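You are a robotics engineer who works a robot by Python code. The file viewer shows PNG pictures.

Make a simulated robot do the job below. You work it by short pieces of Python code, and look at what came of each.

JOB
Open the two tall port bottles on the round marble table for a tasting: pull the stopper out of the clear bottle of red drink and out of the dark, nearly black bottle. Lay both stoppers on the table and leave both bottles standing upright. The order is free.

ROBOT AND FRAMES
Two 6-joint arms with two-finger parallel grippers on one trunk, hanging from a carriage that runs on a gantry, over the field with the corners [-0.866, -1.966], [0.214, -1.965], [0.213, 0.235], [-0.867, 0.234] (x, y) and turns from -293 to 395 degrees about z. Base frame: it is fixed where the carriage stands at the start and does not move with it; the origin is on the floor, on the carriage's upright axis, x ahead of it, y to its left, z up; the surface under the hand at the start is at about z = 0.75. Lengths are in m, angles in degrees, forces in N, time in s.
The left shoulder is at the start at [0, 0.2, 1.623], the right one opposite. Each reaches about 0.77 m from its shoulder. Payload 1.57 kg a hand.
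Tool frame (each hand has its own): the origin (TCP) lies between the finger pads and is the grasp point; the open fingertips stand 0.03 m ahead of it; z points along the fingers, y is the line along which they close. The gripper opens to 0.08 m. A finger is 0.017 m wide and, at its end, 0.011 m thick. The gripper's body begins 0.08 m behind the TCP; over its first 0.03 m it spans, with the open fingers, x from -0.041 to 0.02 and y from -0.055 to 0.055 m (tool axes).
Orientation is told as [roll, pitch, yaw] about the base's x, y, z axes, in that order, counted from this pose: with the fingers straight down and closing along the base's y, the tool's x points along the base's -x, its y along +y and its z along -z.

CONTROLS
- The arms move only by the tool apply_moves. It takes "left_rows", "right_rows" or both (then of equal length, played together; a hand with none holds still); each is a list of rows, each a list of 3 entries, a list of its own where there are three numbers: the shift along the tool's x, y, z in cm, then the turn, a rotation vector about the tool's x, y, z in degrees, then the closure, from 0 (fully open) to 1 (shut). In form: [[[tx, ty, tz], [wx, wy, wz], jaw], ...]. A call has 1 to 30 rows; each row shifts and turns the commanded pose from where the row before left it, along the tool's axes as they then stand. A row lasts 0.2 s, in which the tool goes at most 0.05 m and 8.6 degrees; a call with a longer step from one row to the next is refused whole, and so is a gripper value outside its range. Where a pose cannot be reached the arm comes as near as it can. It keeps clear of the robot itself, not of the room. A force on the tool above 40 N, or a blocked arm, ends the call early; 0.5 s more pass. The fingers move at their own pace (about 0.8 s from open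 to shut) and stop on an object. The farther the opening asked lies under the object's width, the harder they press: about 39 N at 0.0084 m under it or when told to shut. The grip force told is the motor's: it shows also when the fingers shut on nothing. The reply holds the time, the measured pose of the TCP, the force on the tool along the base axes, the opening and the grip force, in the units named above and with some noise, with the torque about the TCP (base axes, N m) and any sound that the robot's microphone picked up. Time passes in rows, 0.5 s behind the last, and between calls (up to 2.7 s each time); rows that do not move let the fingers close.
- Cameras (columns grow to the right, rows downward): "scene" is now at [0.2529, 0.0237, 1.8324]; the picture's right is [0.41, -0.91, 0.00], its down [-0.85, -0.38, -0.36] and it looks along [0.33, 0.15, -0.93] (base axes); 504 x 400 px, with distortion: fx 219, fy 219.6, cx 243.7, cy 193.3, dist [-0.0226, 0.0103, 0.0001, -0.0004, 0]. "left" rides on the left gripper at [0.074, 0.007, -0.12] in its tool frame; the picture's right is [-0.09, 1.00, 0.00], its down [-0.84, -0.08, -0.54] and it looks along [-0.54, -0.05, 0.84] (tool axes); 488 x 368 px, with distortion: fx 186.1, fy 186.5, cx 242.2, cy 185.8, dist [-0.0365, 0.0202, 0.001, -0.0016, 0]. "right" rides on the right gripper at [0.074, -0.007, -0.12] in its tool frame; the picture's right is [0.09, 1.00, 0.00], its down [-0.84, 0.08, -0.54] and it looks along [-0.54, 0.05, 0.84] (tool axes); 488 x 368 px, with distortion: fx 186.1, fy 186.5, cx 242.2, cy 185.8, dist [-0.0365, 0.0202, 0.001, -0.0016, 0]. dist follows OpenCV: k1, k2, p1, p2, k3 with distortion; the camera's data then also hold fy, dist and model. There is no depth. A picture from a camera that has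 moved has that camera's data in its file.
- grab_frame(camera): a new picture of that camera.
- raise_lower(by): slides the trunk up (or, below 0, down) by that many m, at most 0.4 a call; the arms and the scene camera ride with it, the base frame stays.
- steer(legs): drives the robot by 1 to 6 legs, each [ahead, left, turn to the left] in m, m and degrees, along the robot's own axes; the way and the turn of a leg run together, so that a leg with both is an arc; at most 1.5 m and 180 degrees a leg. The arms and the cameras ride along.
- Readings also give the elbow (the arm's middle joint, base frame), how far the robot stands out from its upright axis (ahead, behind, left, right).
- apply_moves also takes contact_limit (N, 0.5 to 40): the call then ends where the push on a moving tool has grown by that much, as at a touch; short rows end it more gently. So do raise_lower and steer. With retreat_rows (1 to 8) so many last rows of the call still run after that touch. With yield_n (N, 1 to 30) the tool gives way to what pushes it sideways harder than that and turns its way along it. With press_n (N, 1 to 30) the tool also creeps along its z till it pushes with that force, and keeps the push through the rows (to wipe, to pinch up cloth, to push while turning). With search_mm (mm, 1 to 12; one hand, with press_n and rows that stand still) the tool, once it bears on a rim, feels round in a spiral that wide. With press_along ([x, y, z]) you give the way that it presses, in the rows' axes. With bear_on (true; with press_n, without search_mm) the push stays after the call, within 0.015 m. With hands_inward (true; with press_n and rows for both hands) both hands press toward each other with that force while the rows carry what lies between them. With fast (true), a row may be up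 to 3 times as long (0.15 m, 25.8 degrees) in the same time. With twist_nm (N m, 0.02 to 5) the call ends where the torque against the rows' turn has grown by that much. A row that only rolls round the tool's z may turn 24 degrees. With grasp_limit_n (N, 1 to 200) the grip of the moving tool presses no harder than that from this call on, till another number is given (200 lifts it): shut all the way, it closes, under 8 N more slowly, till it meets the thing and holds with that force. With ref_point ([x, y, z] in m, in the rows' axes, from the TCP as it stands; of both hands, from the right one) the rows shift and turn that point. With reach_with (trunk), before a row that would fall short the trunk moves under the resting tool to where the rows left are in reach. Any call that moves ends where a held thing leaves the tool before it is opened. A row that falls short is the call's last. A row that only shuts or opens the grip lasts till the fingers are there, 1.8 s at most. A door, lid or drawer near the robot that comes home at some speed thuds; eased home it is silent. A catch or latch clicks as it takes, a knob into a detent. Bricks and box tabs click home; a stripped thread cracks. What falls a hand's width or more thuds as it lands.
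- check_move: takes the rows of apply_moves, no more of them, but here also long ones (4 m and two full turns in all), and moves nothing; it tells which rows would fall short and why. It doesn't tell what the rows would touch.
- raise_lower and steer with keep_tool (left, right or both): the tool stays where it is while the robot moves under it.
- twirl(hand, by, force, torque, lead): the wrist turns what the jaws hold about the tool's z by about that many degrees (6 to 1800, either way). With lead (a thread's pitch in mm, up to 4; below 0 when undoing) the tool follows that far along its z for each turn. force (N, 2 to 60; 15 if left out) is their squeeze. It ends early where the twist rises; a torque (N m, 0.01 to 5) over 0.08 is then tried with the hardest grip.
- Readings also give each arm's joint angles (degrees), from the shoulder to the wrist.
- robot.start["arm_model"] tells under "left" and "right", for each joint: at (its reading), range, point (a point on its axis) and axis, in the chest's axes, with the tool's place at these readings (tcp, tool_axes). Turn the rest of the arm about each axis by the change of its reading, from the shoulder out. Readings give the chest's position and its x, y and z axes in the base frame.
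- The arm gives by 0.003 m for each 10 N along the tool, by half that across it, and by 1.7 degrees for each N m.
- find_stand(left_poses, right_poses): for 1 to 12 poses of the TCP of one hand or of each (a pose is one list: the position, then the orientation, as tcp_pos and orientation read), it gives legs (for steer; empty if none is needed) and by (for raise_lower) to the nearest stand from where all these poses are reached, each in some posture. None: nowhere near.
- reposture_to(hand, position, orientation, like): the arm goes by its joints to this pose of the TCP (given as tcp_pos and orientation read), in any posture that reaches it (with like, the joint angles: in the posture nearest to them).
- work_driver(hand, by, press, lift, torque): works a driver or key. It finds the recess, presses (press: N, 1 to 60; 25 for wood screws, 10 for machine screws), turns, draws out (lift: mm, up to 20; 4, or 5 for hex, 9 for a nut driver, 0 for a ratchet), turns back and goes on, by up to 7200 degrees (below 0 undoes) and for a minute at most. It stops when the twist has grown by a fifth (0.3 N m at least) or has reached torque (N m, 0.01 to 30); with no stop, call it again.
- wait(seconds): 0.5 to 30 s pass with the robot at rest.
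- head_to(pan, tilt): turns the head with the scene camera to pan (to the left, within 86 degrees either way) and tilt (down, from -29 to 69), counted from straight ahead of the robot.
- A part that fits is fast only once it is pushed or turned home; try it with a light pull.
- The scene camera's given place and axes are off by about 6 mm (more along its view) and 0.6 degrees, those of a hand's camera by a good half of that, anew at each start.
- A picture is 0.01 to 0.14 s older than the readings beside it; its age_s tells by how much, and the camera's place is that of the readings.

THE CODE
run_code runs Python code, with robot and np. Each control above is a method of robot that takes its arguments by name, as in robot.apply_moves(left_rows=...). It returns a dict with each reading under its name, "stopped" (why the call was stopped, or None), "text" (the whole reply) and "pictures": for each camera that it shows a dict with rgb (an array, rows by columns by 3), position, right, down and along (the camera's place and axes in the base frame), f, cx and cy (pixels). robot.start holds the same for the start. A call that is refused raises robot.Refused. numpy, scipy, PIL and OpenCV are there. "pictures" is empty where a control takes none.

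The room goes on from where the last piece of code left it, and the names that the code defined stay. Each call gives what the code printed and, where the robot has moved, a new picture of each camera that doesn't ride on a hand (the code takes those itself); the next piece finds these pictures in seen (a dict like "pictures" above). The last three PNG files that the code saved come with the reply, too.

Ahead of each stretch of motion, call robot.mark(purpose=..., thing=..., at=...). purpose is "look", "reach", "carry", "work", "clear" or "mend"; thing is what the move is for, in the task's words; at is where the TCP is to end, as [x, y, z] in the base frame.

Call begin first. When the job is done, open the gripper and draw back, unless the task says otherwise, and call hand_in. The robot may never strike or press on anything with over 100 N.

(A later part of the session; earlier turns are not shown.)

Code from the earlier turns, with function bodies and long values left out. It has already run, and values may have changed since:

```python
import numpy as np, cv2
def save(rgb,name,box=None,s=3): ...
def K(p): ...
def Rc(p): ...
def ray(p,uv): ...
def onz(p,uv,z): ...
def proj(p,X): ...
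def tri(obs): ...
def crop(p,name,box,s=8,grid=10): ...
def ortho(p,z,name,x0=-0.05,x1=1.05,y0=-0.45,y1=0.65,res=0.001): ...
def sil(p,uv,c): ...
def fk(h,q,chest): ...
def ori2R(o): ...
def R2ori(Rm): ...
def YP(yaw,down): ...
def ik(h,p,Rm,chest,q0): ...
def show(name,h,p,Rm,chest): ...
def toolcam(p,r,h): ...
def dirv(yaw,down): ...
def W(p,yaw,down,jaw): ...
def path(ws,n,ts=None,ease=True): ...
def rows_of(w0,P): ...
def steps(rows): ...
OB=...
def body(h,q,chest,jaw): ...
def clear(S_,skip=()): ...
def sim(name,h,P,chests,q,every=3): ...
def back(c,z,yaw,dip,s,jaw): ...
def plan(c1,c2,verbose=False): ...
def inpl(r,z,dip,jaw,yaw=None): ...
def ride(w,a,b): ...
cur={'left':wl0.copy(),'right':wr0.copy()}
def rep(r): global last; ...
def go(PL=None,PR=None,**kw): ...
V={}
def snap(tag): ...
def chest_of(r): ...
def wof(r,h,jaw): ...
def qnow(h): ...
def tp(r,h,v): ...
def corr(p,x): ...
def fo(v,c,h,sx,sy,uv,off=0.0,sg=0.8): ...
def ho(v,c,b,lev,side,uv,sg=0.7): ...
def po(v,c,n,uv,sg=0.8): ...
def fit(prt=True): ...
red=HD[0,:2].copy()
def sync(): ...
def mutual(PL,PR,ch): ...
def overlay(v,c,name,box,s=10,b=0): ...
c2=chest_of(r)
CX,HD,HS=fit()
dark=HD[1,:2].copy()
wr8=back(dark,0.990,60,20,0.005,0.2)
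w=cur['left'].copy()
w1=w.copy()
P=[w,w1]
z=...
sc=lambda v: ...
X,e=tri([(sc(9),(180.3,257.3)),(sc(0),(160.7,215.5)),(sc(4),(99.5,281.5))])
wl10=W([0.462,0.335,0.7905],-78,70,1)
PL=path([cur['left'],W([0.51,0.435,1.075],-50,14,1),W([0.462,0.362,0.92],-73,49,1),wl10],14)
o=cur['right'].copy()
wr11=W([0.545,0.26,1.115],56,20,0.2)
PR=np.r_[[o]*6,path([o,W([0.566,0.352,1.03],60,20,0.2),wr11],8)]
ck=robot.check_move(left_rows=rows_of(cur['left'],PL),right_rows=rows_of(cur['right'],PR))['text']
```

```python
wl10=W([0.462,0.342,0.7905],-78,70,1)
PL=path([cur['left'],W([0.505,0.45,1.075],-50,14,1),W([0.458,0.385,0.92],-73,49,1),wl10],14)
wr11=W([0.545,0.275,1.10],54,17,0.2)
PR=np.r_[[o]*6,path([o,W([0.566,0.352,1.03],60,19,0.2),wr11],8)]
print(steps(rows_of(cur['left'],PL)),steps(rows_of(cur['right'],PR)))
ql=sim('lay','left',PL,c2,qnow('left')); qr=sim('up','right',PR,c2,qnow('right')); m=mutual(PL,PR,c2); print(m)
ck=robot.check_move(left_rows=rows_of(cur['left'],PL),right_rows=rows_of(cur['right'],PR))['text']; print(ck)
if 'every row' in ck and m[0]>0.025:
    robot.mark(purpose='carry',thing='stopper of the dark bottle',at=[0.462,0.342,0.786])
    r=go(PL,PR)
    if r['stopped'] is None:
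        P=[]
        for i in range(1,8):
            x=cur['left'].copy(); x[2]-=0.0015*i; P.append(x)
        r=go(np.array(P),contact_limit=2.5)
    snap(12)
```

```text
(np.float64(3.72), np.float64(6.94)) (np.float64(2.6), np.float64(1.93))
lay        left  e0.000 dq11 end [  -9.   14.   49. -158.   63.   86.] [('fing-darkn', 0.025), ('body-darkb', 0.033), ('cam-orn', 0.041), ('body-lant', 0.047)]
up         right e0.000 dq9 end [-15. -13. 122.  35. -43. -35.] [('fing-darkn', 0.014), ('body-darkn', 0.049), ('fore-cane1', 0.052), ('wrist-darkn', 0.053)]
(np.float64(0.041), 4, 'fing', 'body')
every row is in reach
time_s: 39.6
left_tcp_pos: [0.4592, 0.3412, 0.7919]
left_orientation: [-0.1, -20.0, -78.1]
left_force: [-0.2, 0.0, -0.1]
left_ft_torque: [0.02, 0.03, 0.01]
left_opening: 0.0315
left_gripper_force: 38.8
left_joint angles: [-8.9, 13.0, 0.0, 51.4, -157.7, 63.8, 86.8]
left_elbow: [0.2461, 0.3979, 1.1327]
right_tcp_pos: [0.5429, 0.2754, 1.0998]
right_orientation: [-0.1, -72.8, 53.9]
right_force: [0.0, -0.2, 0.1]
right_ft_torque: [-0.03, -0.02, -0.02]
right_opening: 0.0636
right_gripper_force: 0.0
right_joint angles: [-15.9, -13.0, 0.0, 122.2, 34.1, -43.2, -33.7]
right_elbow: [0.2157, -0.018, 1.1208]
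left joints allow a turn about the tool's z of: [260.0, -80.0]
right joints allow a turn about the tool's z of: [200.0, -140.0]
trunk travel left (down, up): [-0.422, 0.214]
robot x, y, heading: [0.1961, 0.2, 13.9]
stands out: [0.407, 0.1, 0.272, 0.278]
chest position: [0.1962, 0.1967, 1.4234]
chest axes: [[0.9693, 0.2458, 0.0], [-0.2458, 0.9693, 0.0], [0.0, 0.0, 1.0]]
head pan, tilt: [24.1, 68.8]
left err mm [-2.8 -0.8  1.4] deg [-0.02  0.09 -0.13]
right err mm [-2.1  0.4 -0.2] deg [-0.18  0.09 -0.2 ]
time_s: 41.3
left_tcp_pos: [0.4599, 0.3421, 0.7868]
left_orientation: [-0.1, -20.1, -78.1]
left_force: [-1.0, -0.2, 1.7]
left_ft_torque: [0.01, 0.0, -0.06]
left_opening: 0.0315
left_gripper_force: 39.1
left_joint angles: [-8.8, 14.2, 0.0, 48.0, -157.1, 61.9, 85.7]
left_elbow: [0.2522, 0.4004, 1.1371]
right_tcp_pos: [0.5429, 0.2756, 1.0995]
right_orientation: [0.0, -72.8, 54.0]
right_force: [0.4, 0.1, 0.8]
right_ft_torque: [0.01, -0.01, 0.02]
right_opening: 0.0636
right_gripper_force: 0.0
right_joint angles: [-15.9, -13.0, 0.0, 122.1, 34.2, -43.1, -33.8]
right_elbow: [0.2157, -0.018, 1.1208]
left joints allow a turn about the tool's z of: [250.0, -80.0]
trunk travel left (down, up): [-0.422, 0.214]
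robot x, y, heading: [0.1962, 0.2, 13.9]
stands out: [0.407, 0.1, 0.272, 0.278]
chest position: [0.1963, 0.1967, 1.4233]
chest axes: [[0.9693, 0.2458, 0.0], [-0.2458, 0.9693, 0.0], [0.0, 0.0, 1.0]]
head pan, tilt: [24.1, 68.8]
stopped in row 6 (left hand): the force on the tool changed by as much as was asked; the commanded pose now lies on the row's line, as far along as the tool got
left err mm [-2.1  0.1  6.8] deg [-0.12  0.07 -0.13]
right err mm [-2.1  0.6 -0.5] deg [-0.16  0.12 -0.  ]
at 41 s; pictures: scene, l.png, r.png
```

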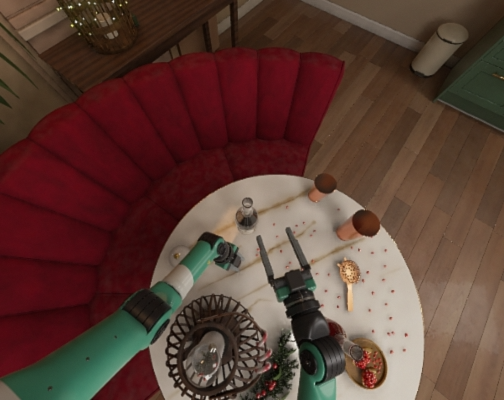

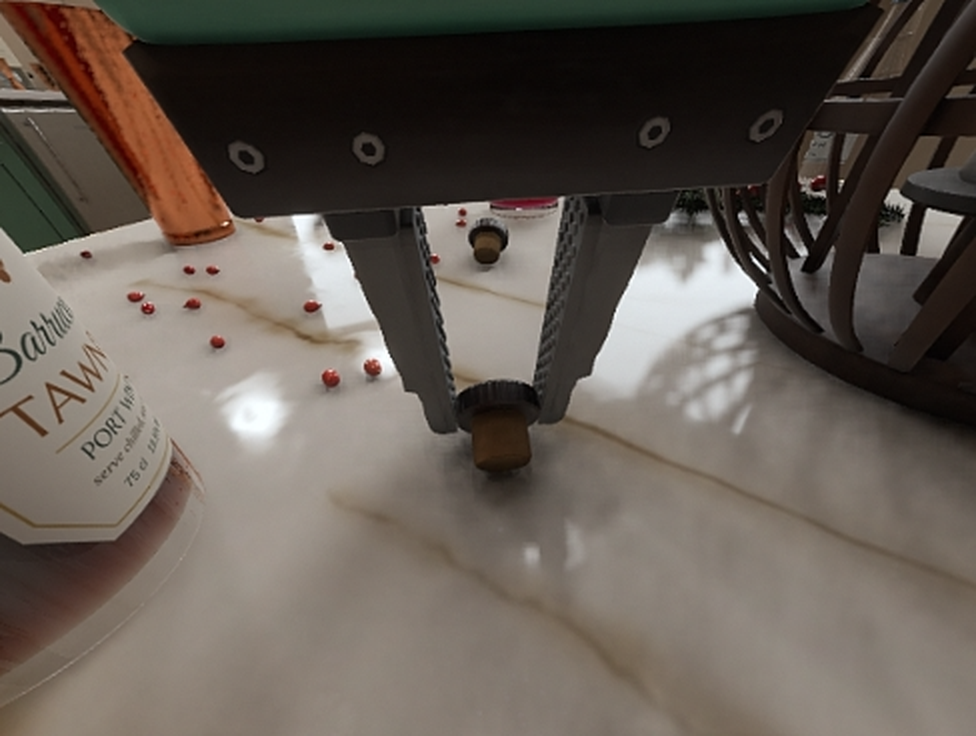

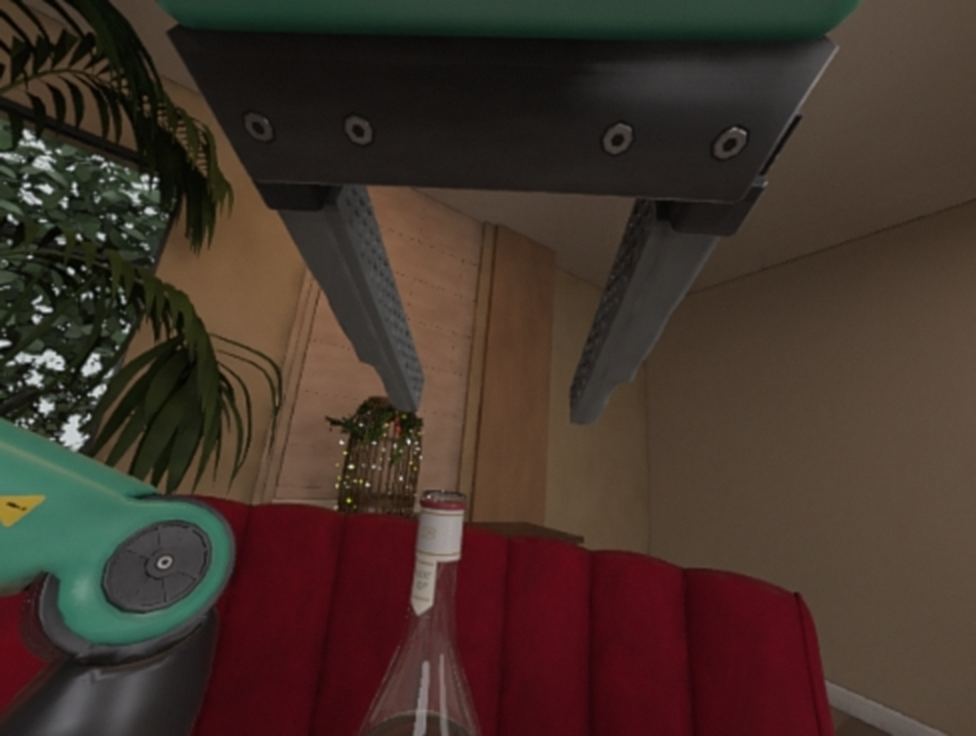

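```python
sync(); cur['left'][5]=1
o=cur['left'].copy(); o[5]=0.25
wl12=W([0.44,0.41,0.98],-72,45,0.25)
PL=np.r_[[o],path([o,W([0.457,0.355,0.86],-77,62,0.25),wl12],8)]
print(steps(rows_of(cur['left'],PL)))
sim('up','left',PL,c2,qnow('left')); print(mutual(PL,[cur['right']]*len(PL),c2))
ck=robot.check_move(left_rows=rows_of(cur['left'],PL))['text']; print(ck)
if 'every row' in ck:
    robot.mark(purpose='clear',thing='stopper of the dark bottle',at=wl12[:3].tolist())
    r=go(PL); snap(13); crop(V[13,'scene'],'a.png',(140,165,430,400),4,20)
```

```text
(np.float64(3.11), np.float64(4.18))
up         left  e0.000 dq11 end [  21.    5.   96. -134.  110.   86.] [('body-darkb', 0.035), ('cam-orn', 0.037), ('body-lant', 0.045), ('fing-darkb', 0.057)]
(np.float64(0.104), 1, 'fore', 'fing')
every row is in reach
time_s: 44.1
left_tcp_pos: [0.4403, 0.409, 0.9797]
left_orientation: [0.2, -44.9, -72.1]
left_force: [-0.4, -0.2, 1.3]
left_ft_torque: [0.0, 0.03, 0.0]
left_opening: 0.0597
left_gripper_force: 0.0
left_joint angles: [20.6, 5.2, 0.0, 96.8, -134.0, 110.3, 86.6]
left_elbow: [0.1975, 0.4247, 1.1275]
right_tcp_pos: [0.5429, 0.2755, 1.0997]
right_orientation: [0.0, -72.8, 54.0]
right_force: [0.2, 0.3, -0.1]
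right_ft_torque: [0.04, -0.04, 0.02]
right_opening: 0.0636
right_gripper_force: 0.0
right_joint angles: [-15.9, -13.0, 0.0, 122.1, 34.2, -43.1, -33.8]
right_elbow: [0.2157, -0.018, 1.1208]
left joints allow a turn about the tool's z of: [250.0, -80.0]
trunk travel left (down, up): [-0.422, 0.214]
robot x, y, heading: [0.1961, 0.2, 13.9]
stands out: [0.407, 0.1, 0.357, 0.278]
chest position: [0.1962, 0.1967, 1.4234]
chest axes: [[0.9693, 0.2458, 0.0], [-0.2458, 0.9693, 0.0], [0.0, 0.0, 1.0]]
head pan, tilt: [24.1, 68.8]
left err mm [ 0.3 -1.  -0.3] deg [ 0.14 -0.1   0.04]
right err mm [ 0.  -0.1  0.2] deg [-0.  0.  0.]
at 44 s; pictures: scene, l.png, r.png, a.png
```

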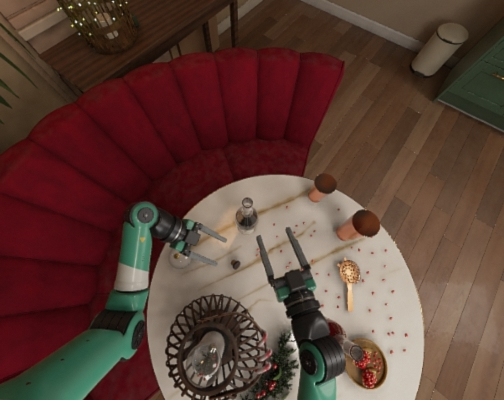

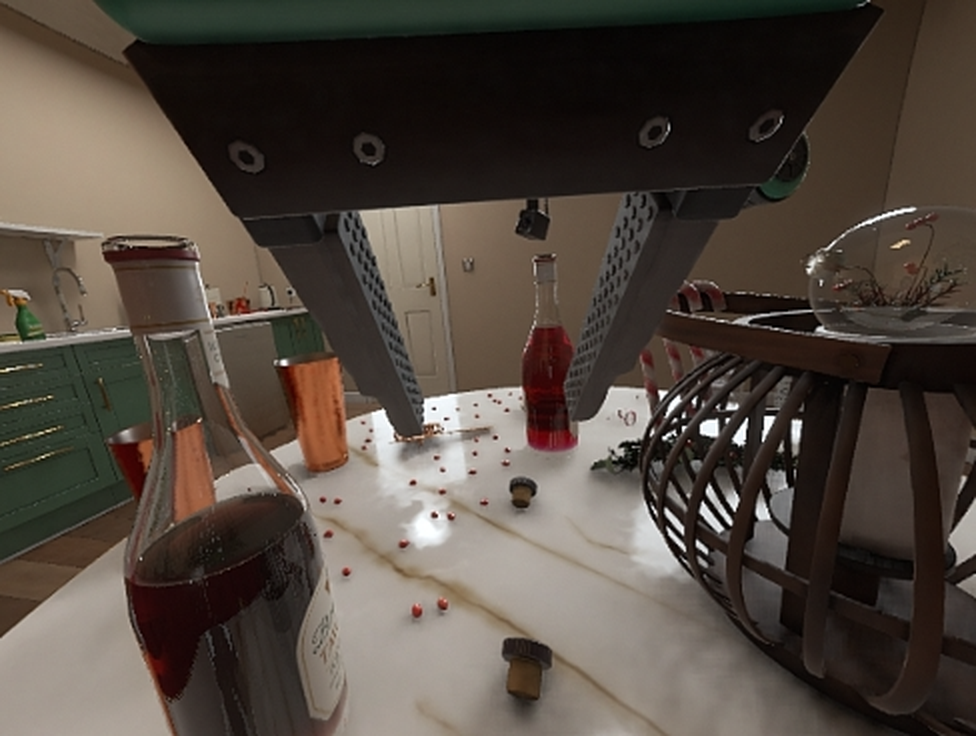

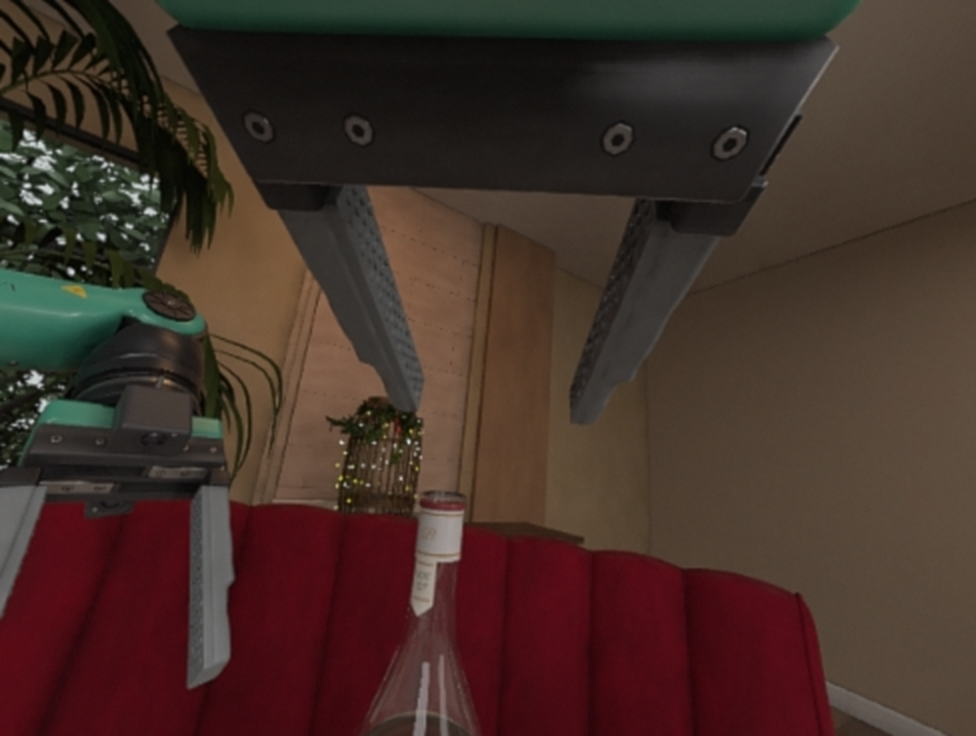

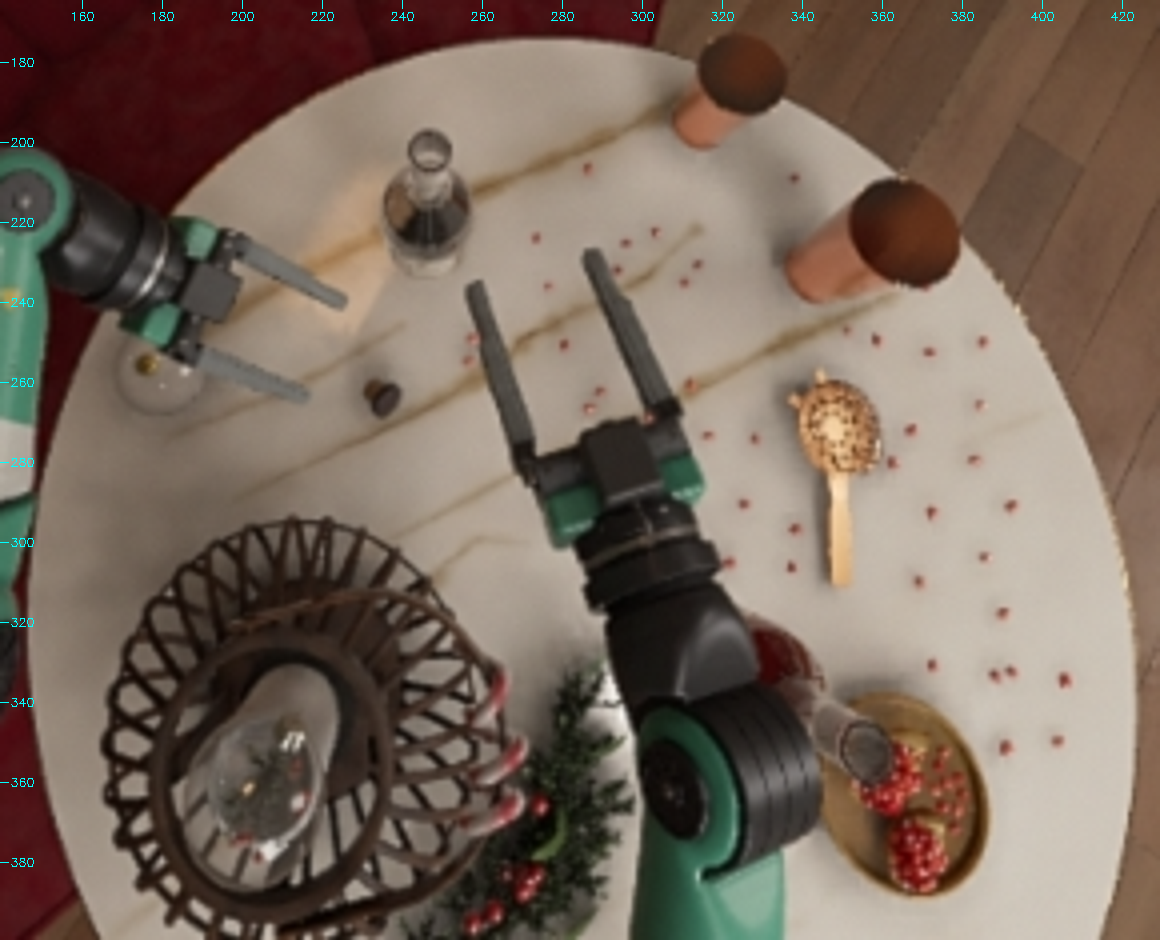

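```python
L13=corr(V[13,'left'],CX['left']); f=lambda x,y:(487-x/2+.25,367-y/2+.25)
print('dark mouth',tri([(sc(13),(246.9,202)),(L13,f(150,243))])[0].round(3),'was',dark.round(3))
print('red mouth',tri([(sc(13),(356,352)),(L13,f(544,256))])[0].round(3),'was',red.round(3))
print('stopper 2',tri([(sc(13),(235.5,264)),(L13,f(527,655))])[0].round(3))
print('stopper 1',onz(L13,f(523,487),0.766).round(3),'earlier',onz(sc(8),(211.5,248.8),0.766).round(3))
for n,z,a,b in(('globe',0.99,(188,261),(205.5,364)),('bauble',0.805,(160.7,215.5),(180,257.3)),('cane3',0.995,(227.5,252.5),(264.5,367)),('dish',0.77,(305,252),(365.5,363))):
    print(n,onz(sc(1),a,z).round(3),onz(sc(13),b,z).round(3))
ortho(sc(1),0.75,'l.png'); ortho(sc(13),0.75,'r.png')
```

```text
dark mouth [0.596 0.405 1.039] was [0.596 0.405]
red mouth [ 0.468 -0.011  1.036] was [ 0.467 -0.009]
stopper 2 [0.451 0.342 0.765]
stopper 1 [0.487 0.141 0.766] earlier [0.487 0.138 0.766]
globe [0.22 0.24 0.99] [0.223 0.239 0.99 ]
bauble [0.343 0.51  0.805] [0.344 0.512 0.805]
cane3 [0.307 0.121 0.995] [0.307 0.125 0.995]
dish [ 0.471 -0.186  0.77 ] [ 0.473 -0.185  0.77 ]
at 44 s; pictures: l.png, r.png
```

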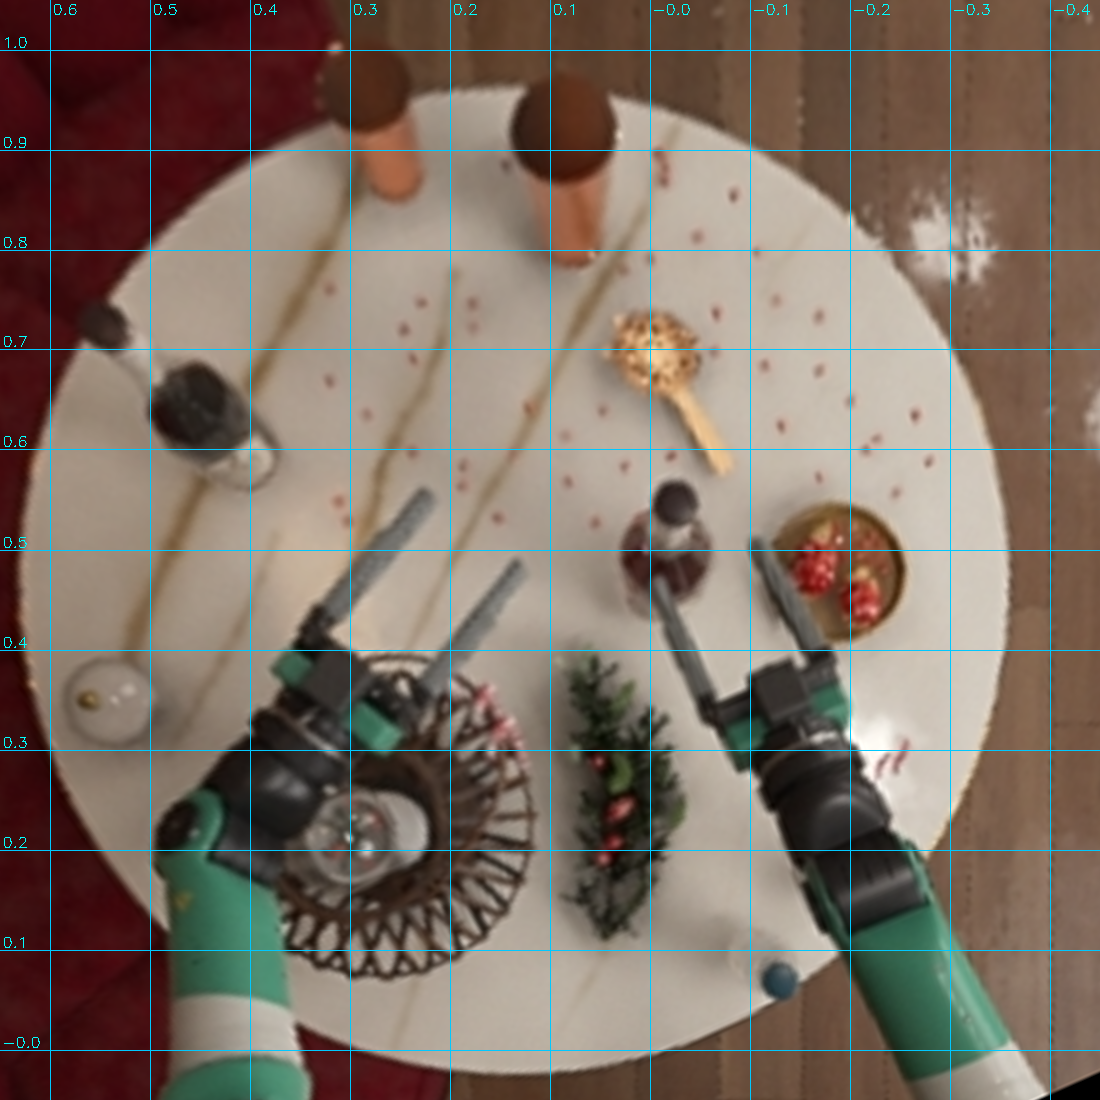

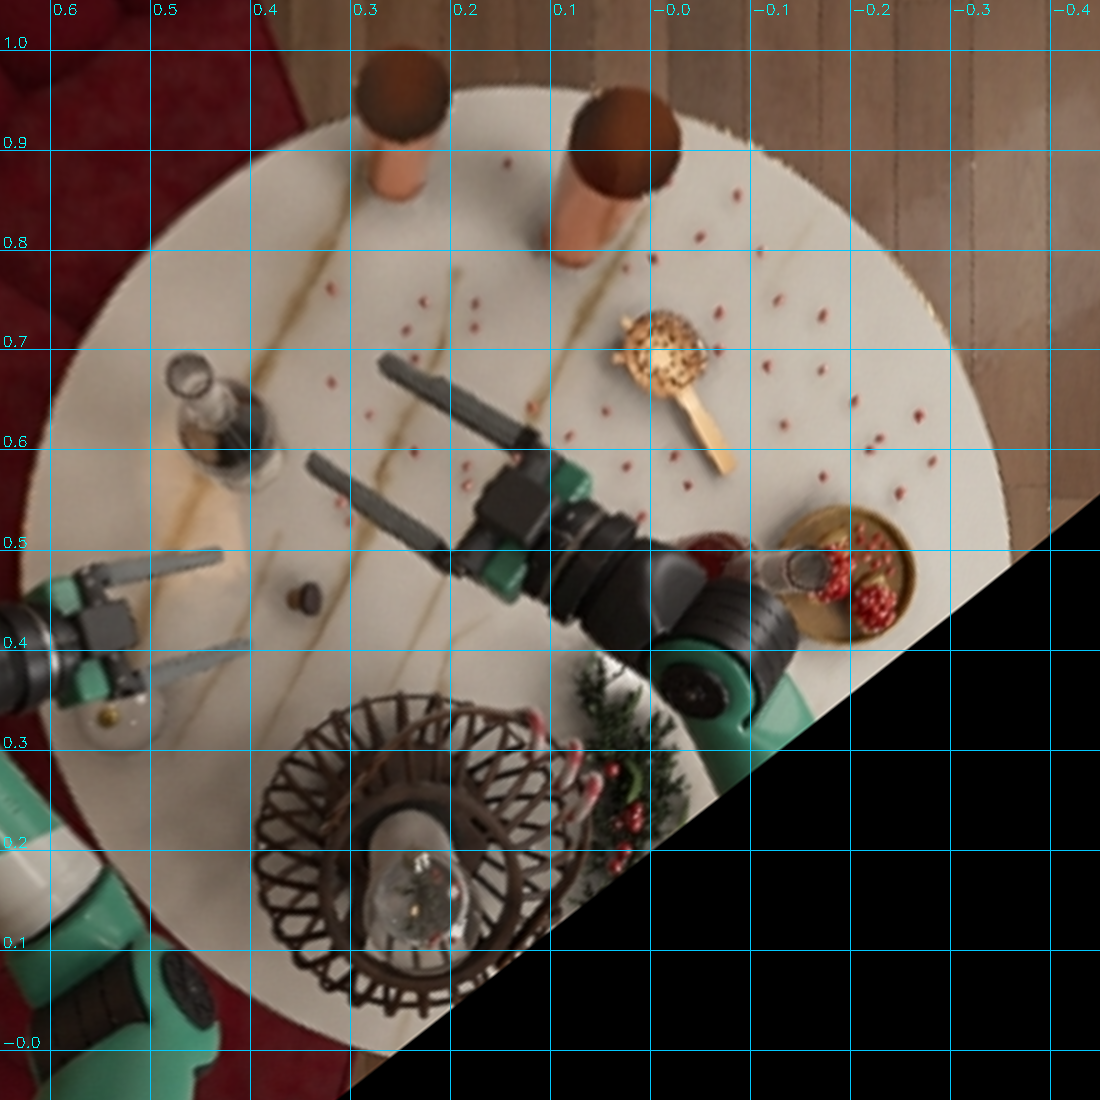

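```python
g=robot.grab_frame(camera='left'); print(g['text'][:200])
a=V[13,'left']['rgb'][10:140,195:255]; b=g['pictures']['left']['rgb'][10:140,195:255]
save(np.ascontiguousarray(np.hstack([a[::-1,::-1],b[::-1,::-1]])),'a.png',s=6)
```

```text
taken
at 44 s; pictures: a.png
```

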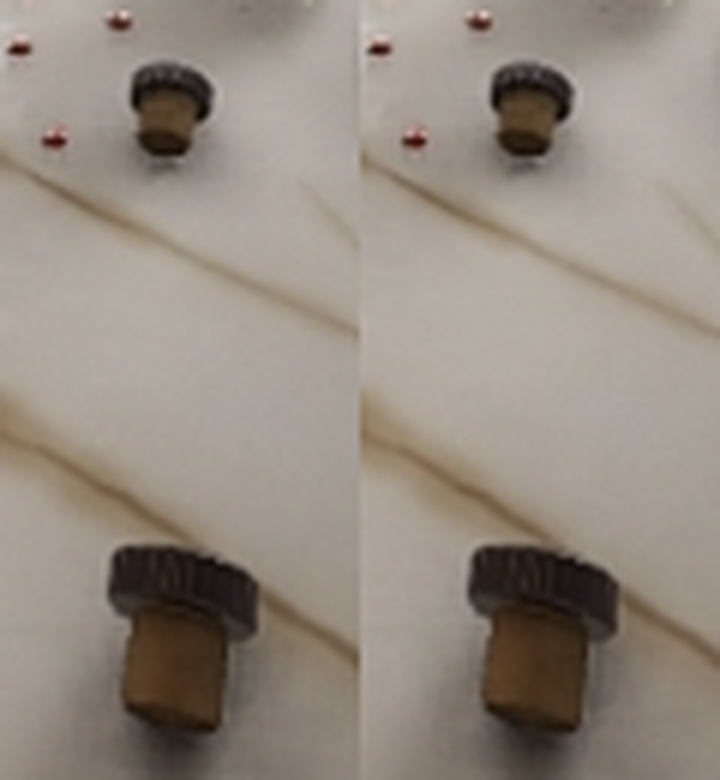

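Request:
hand_in()

```text
Handed in.
```

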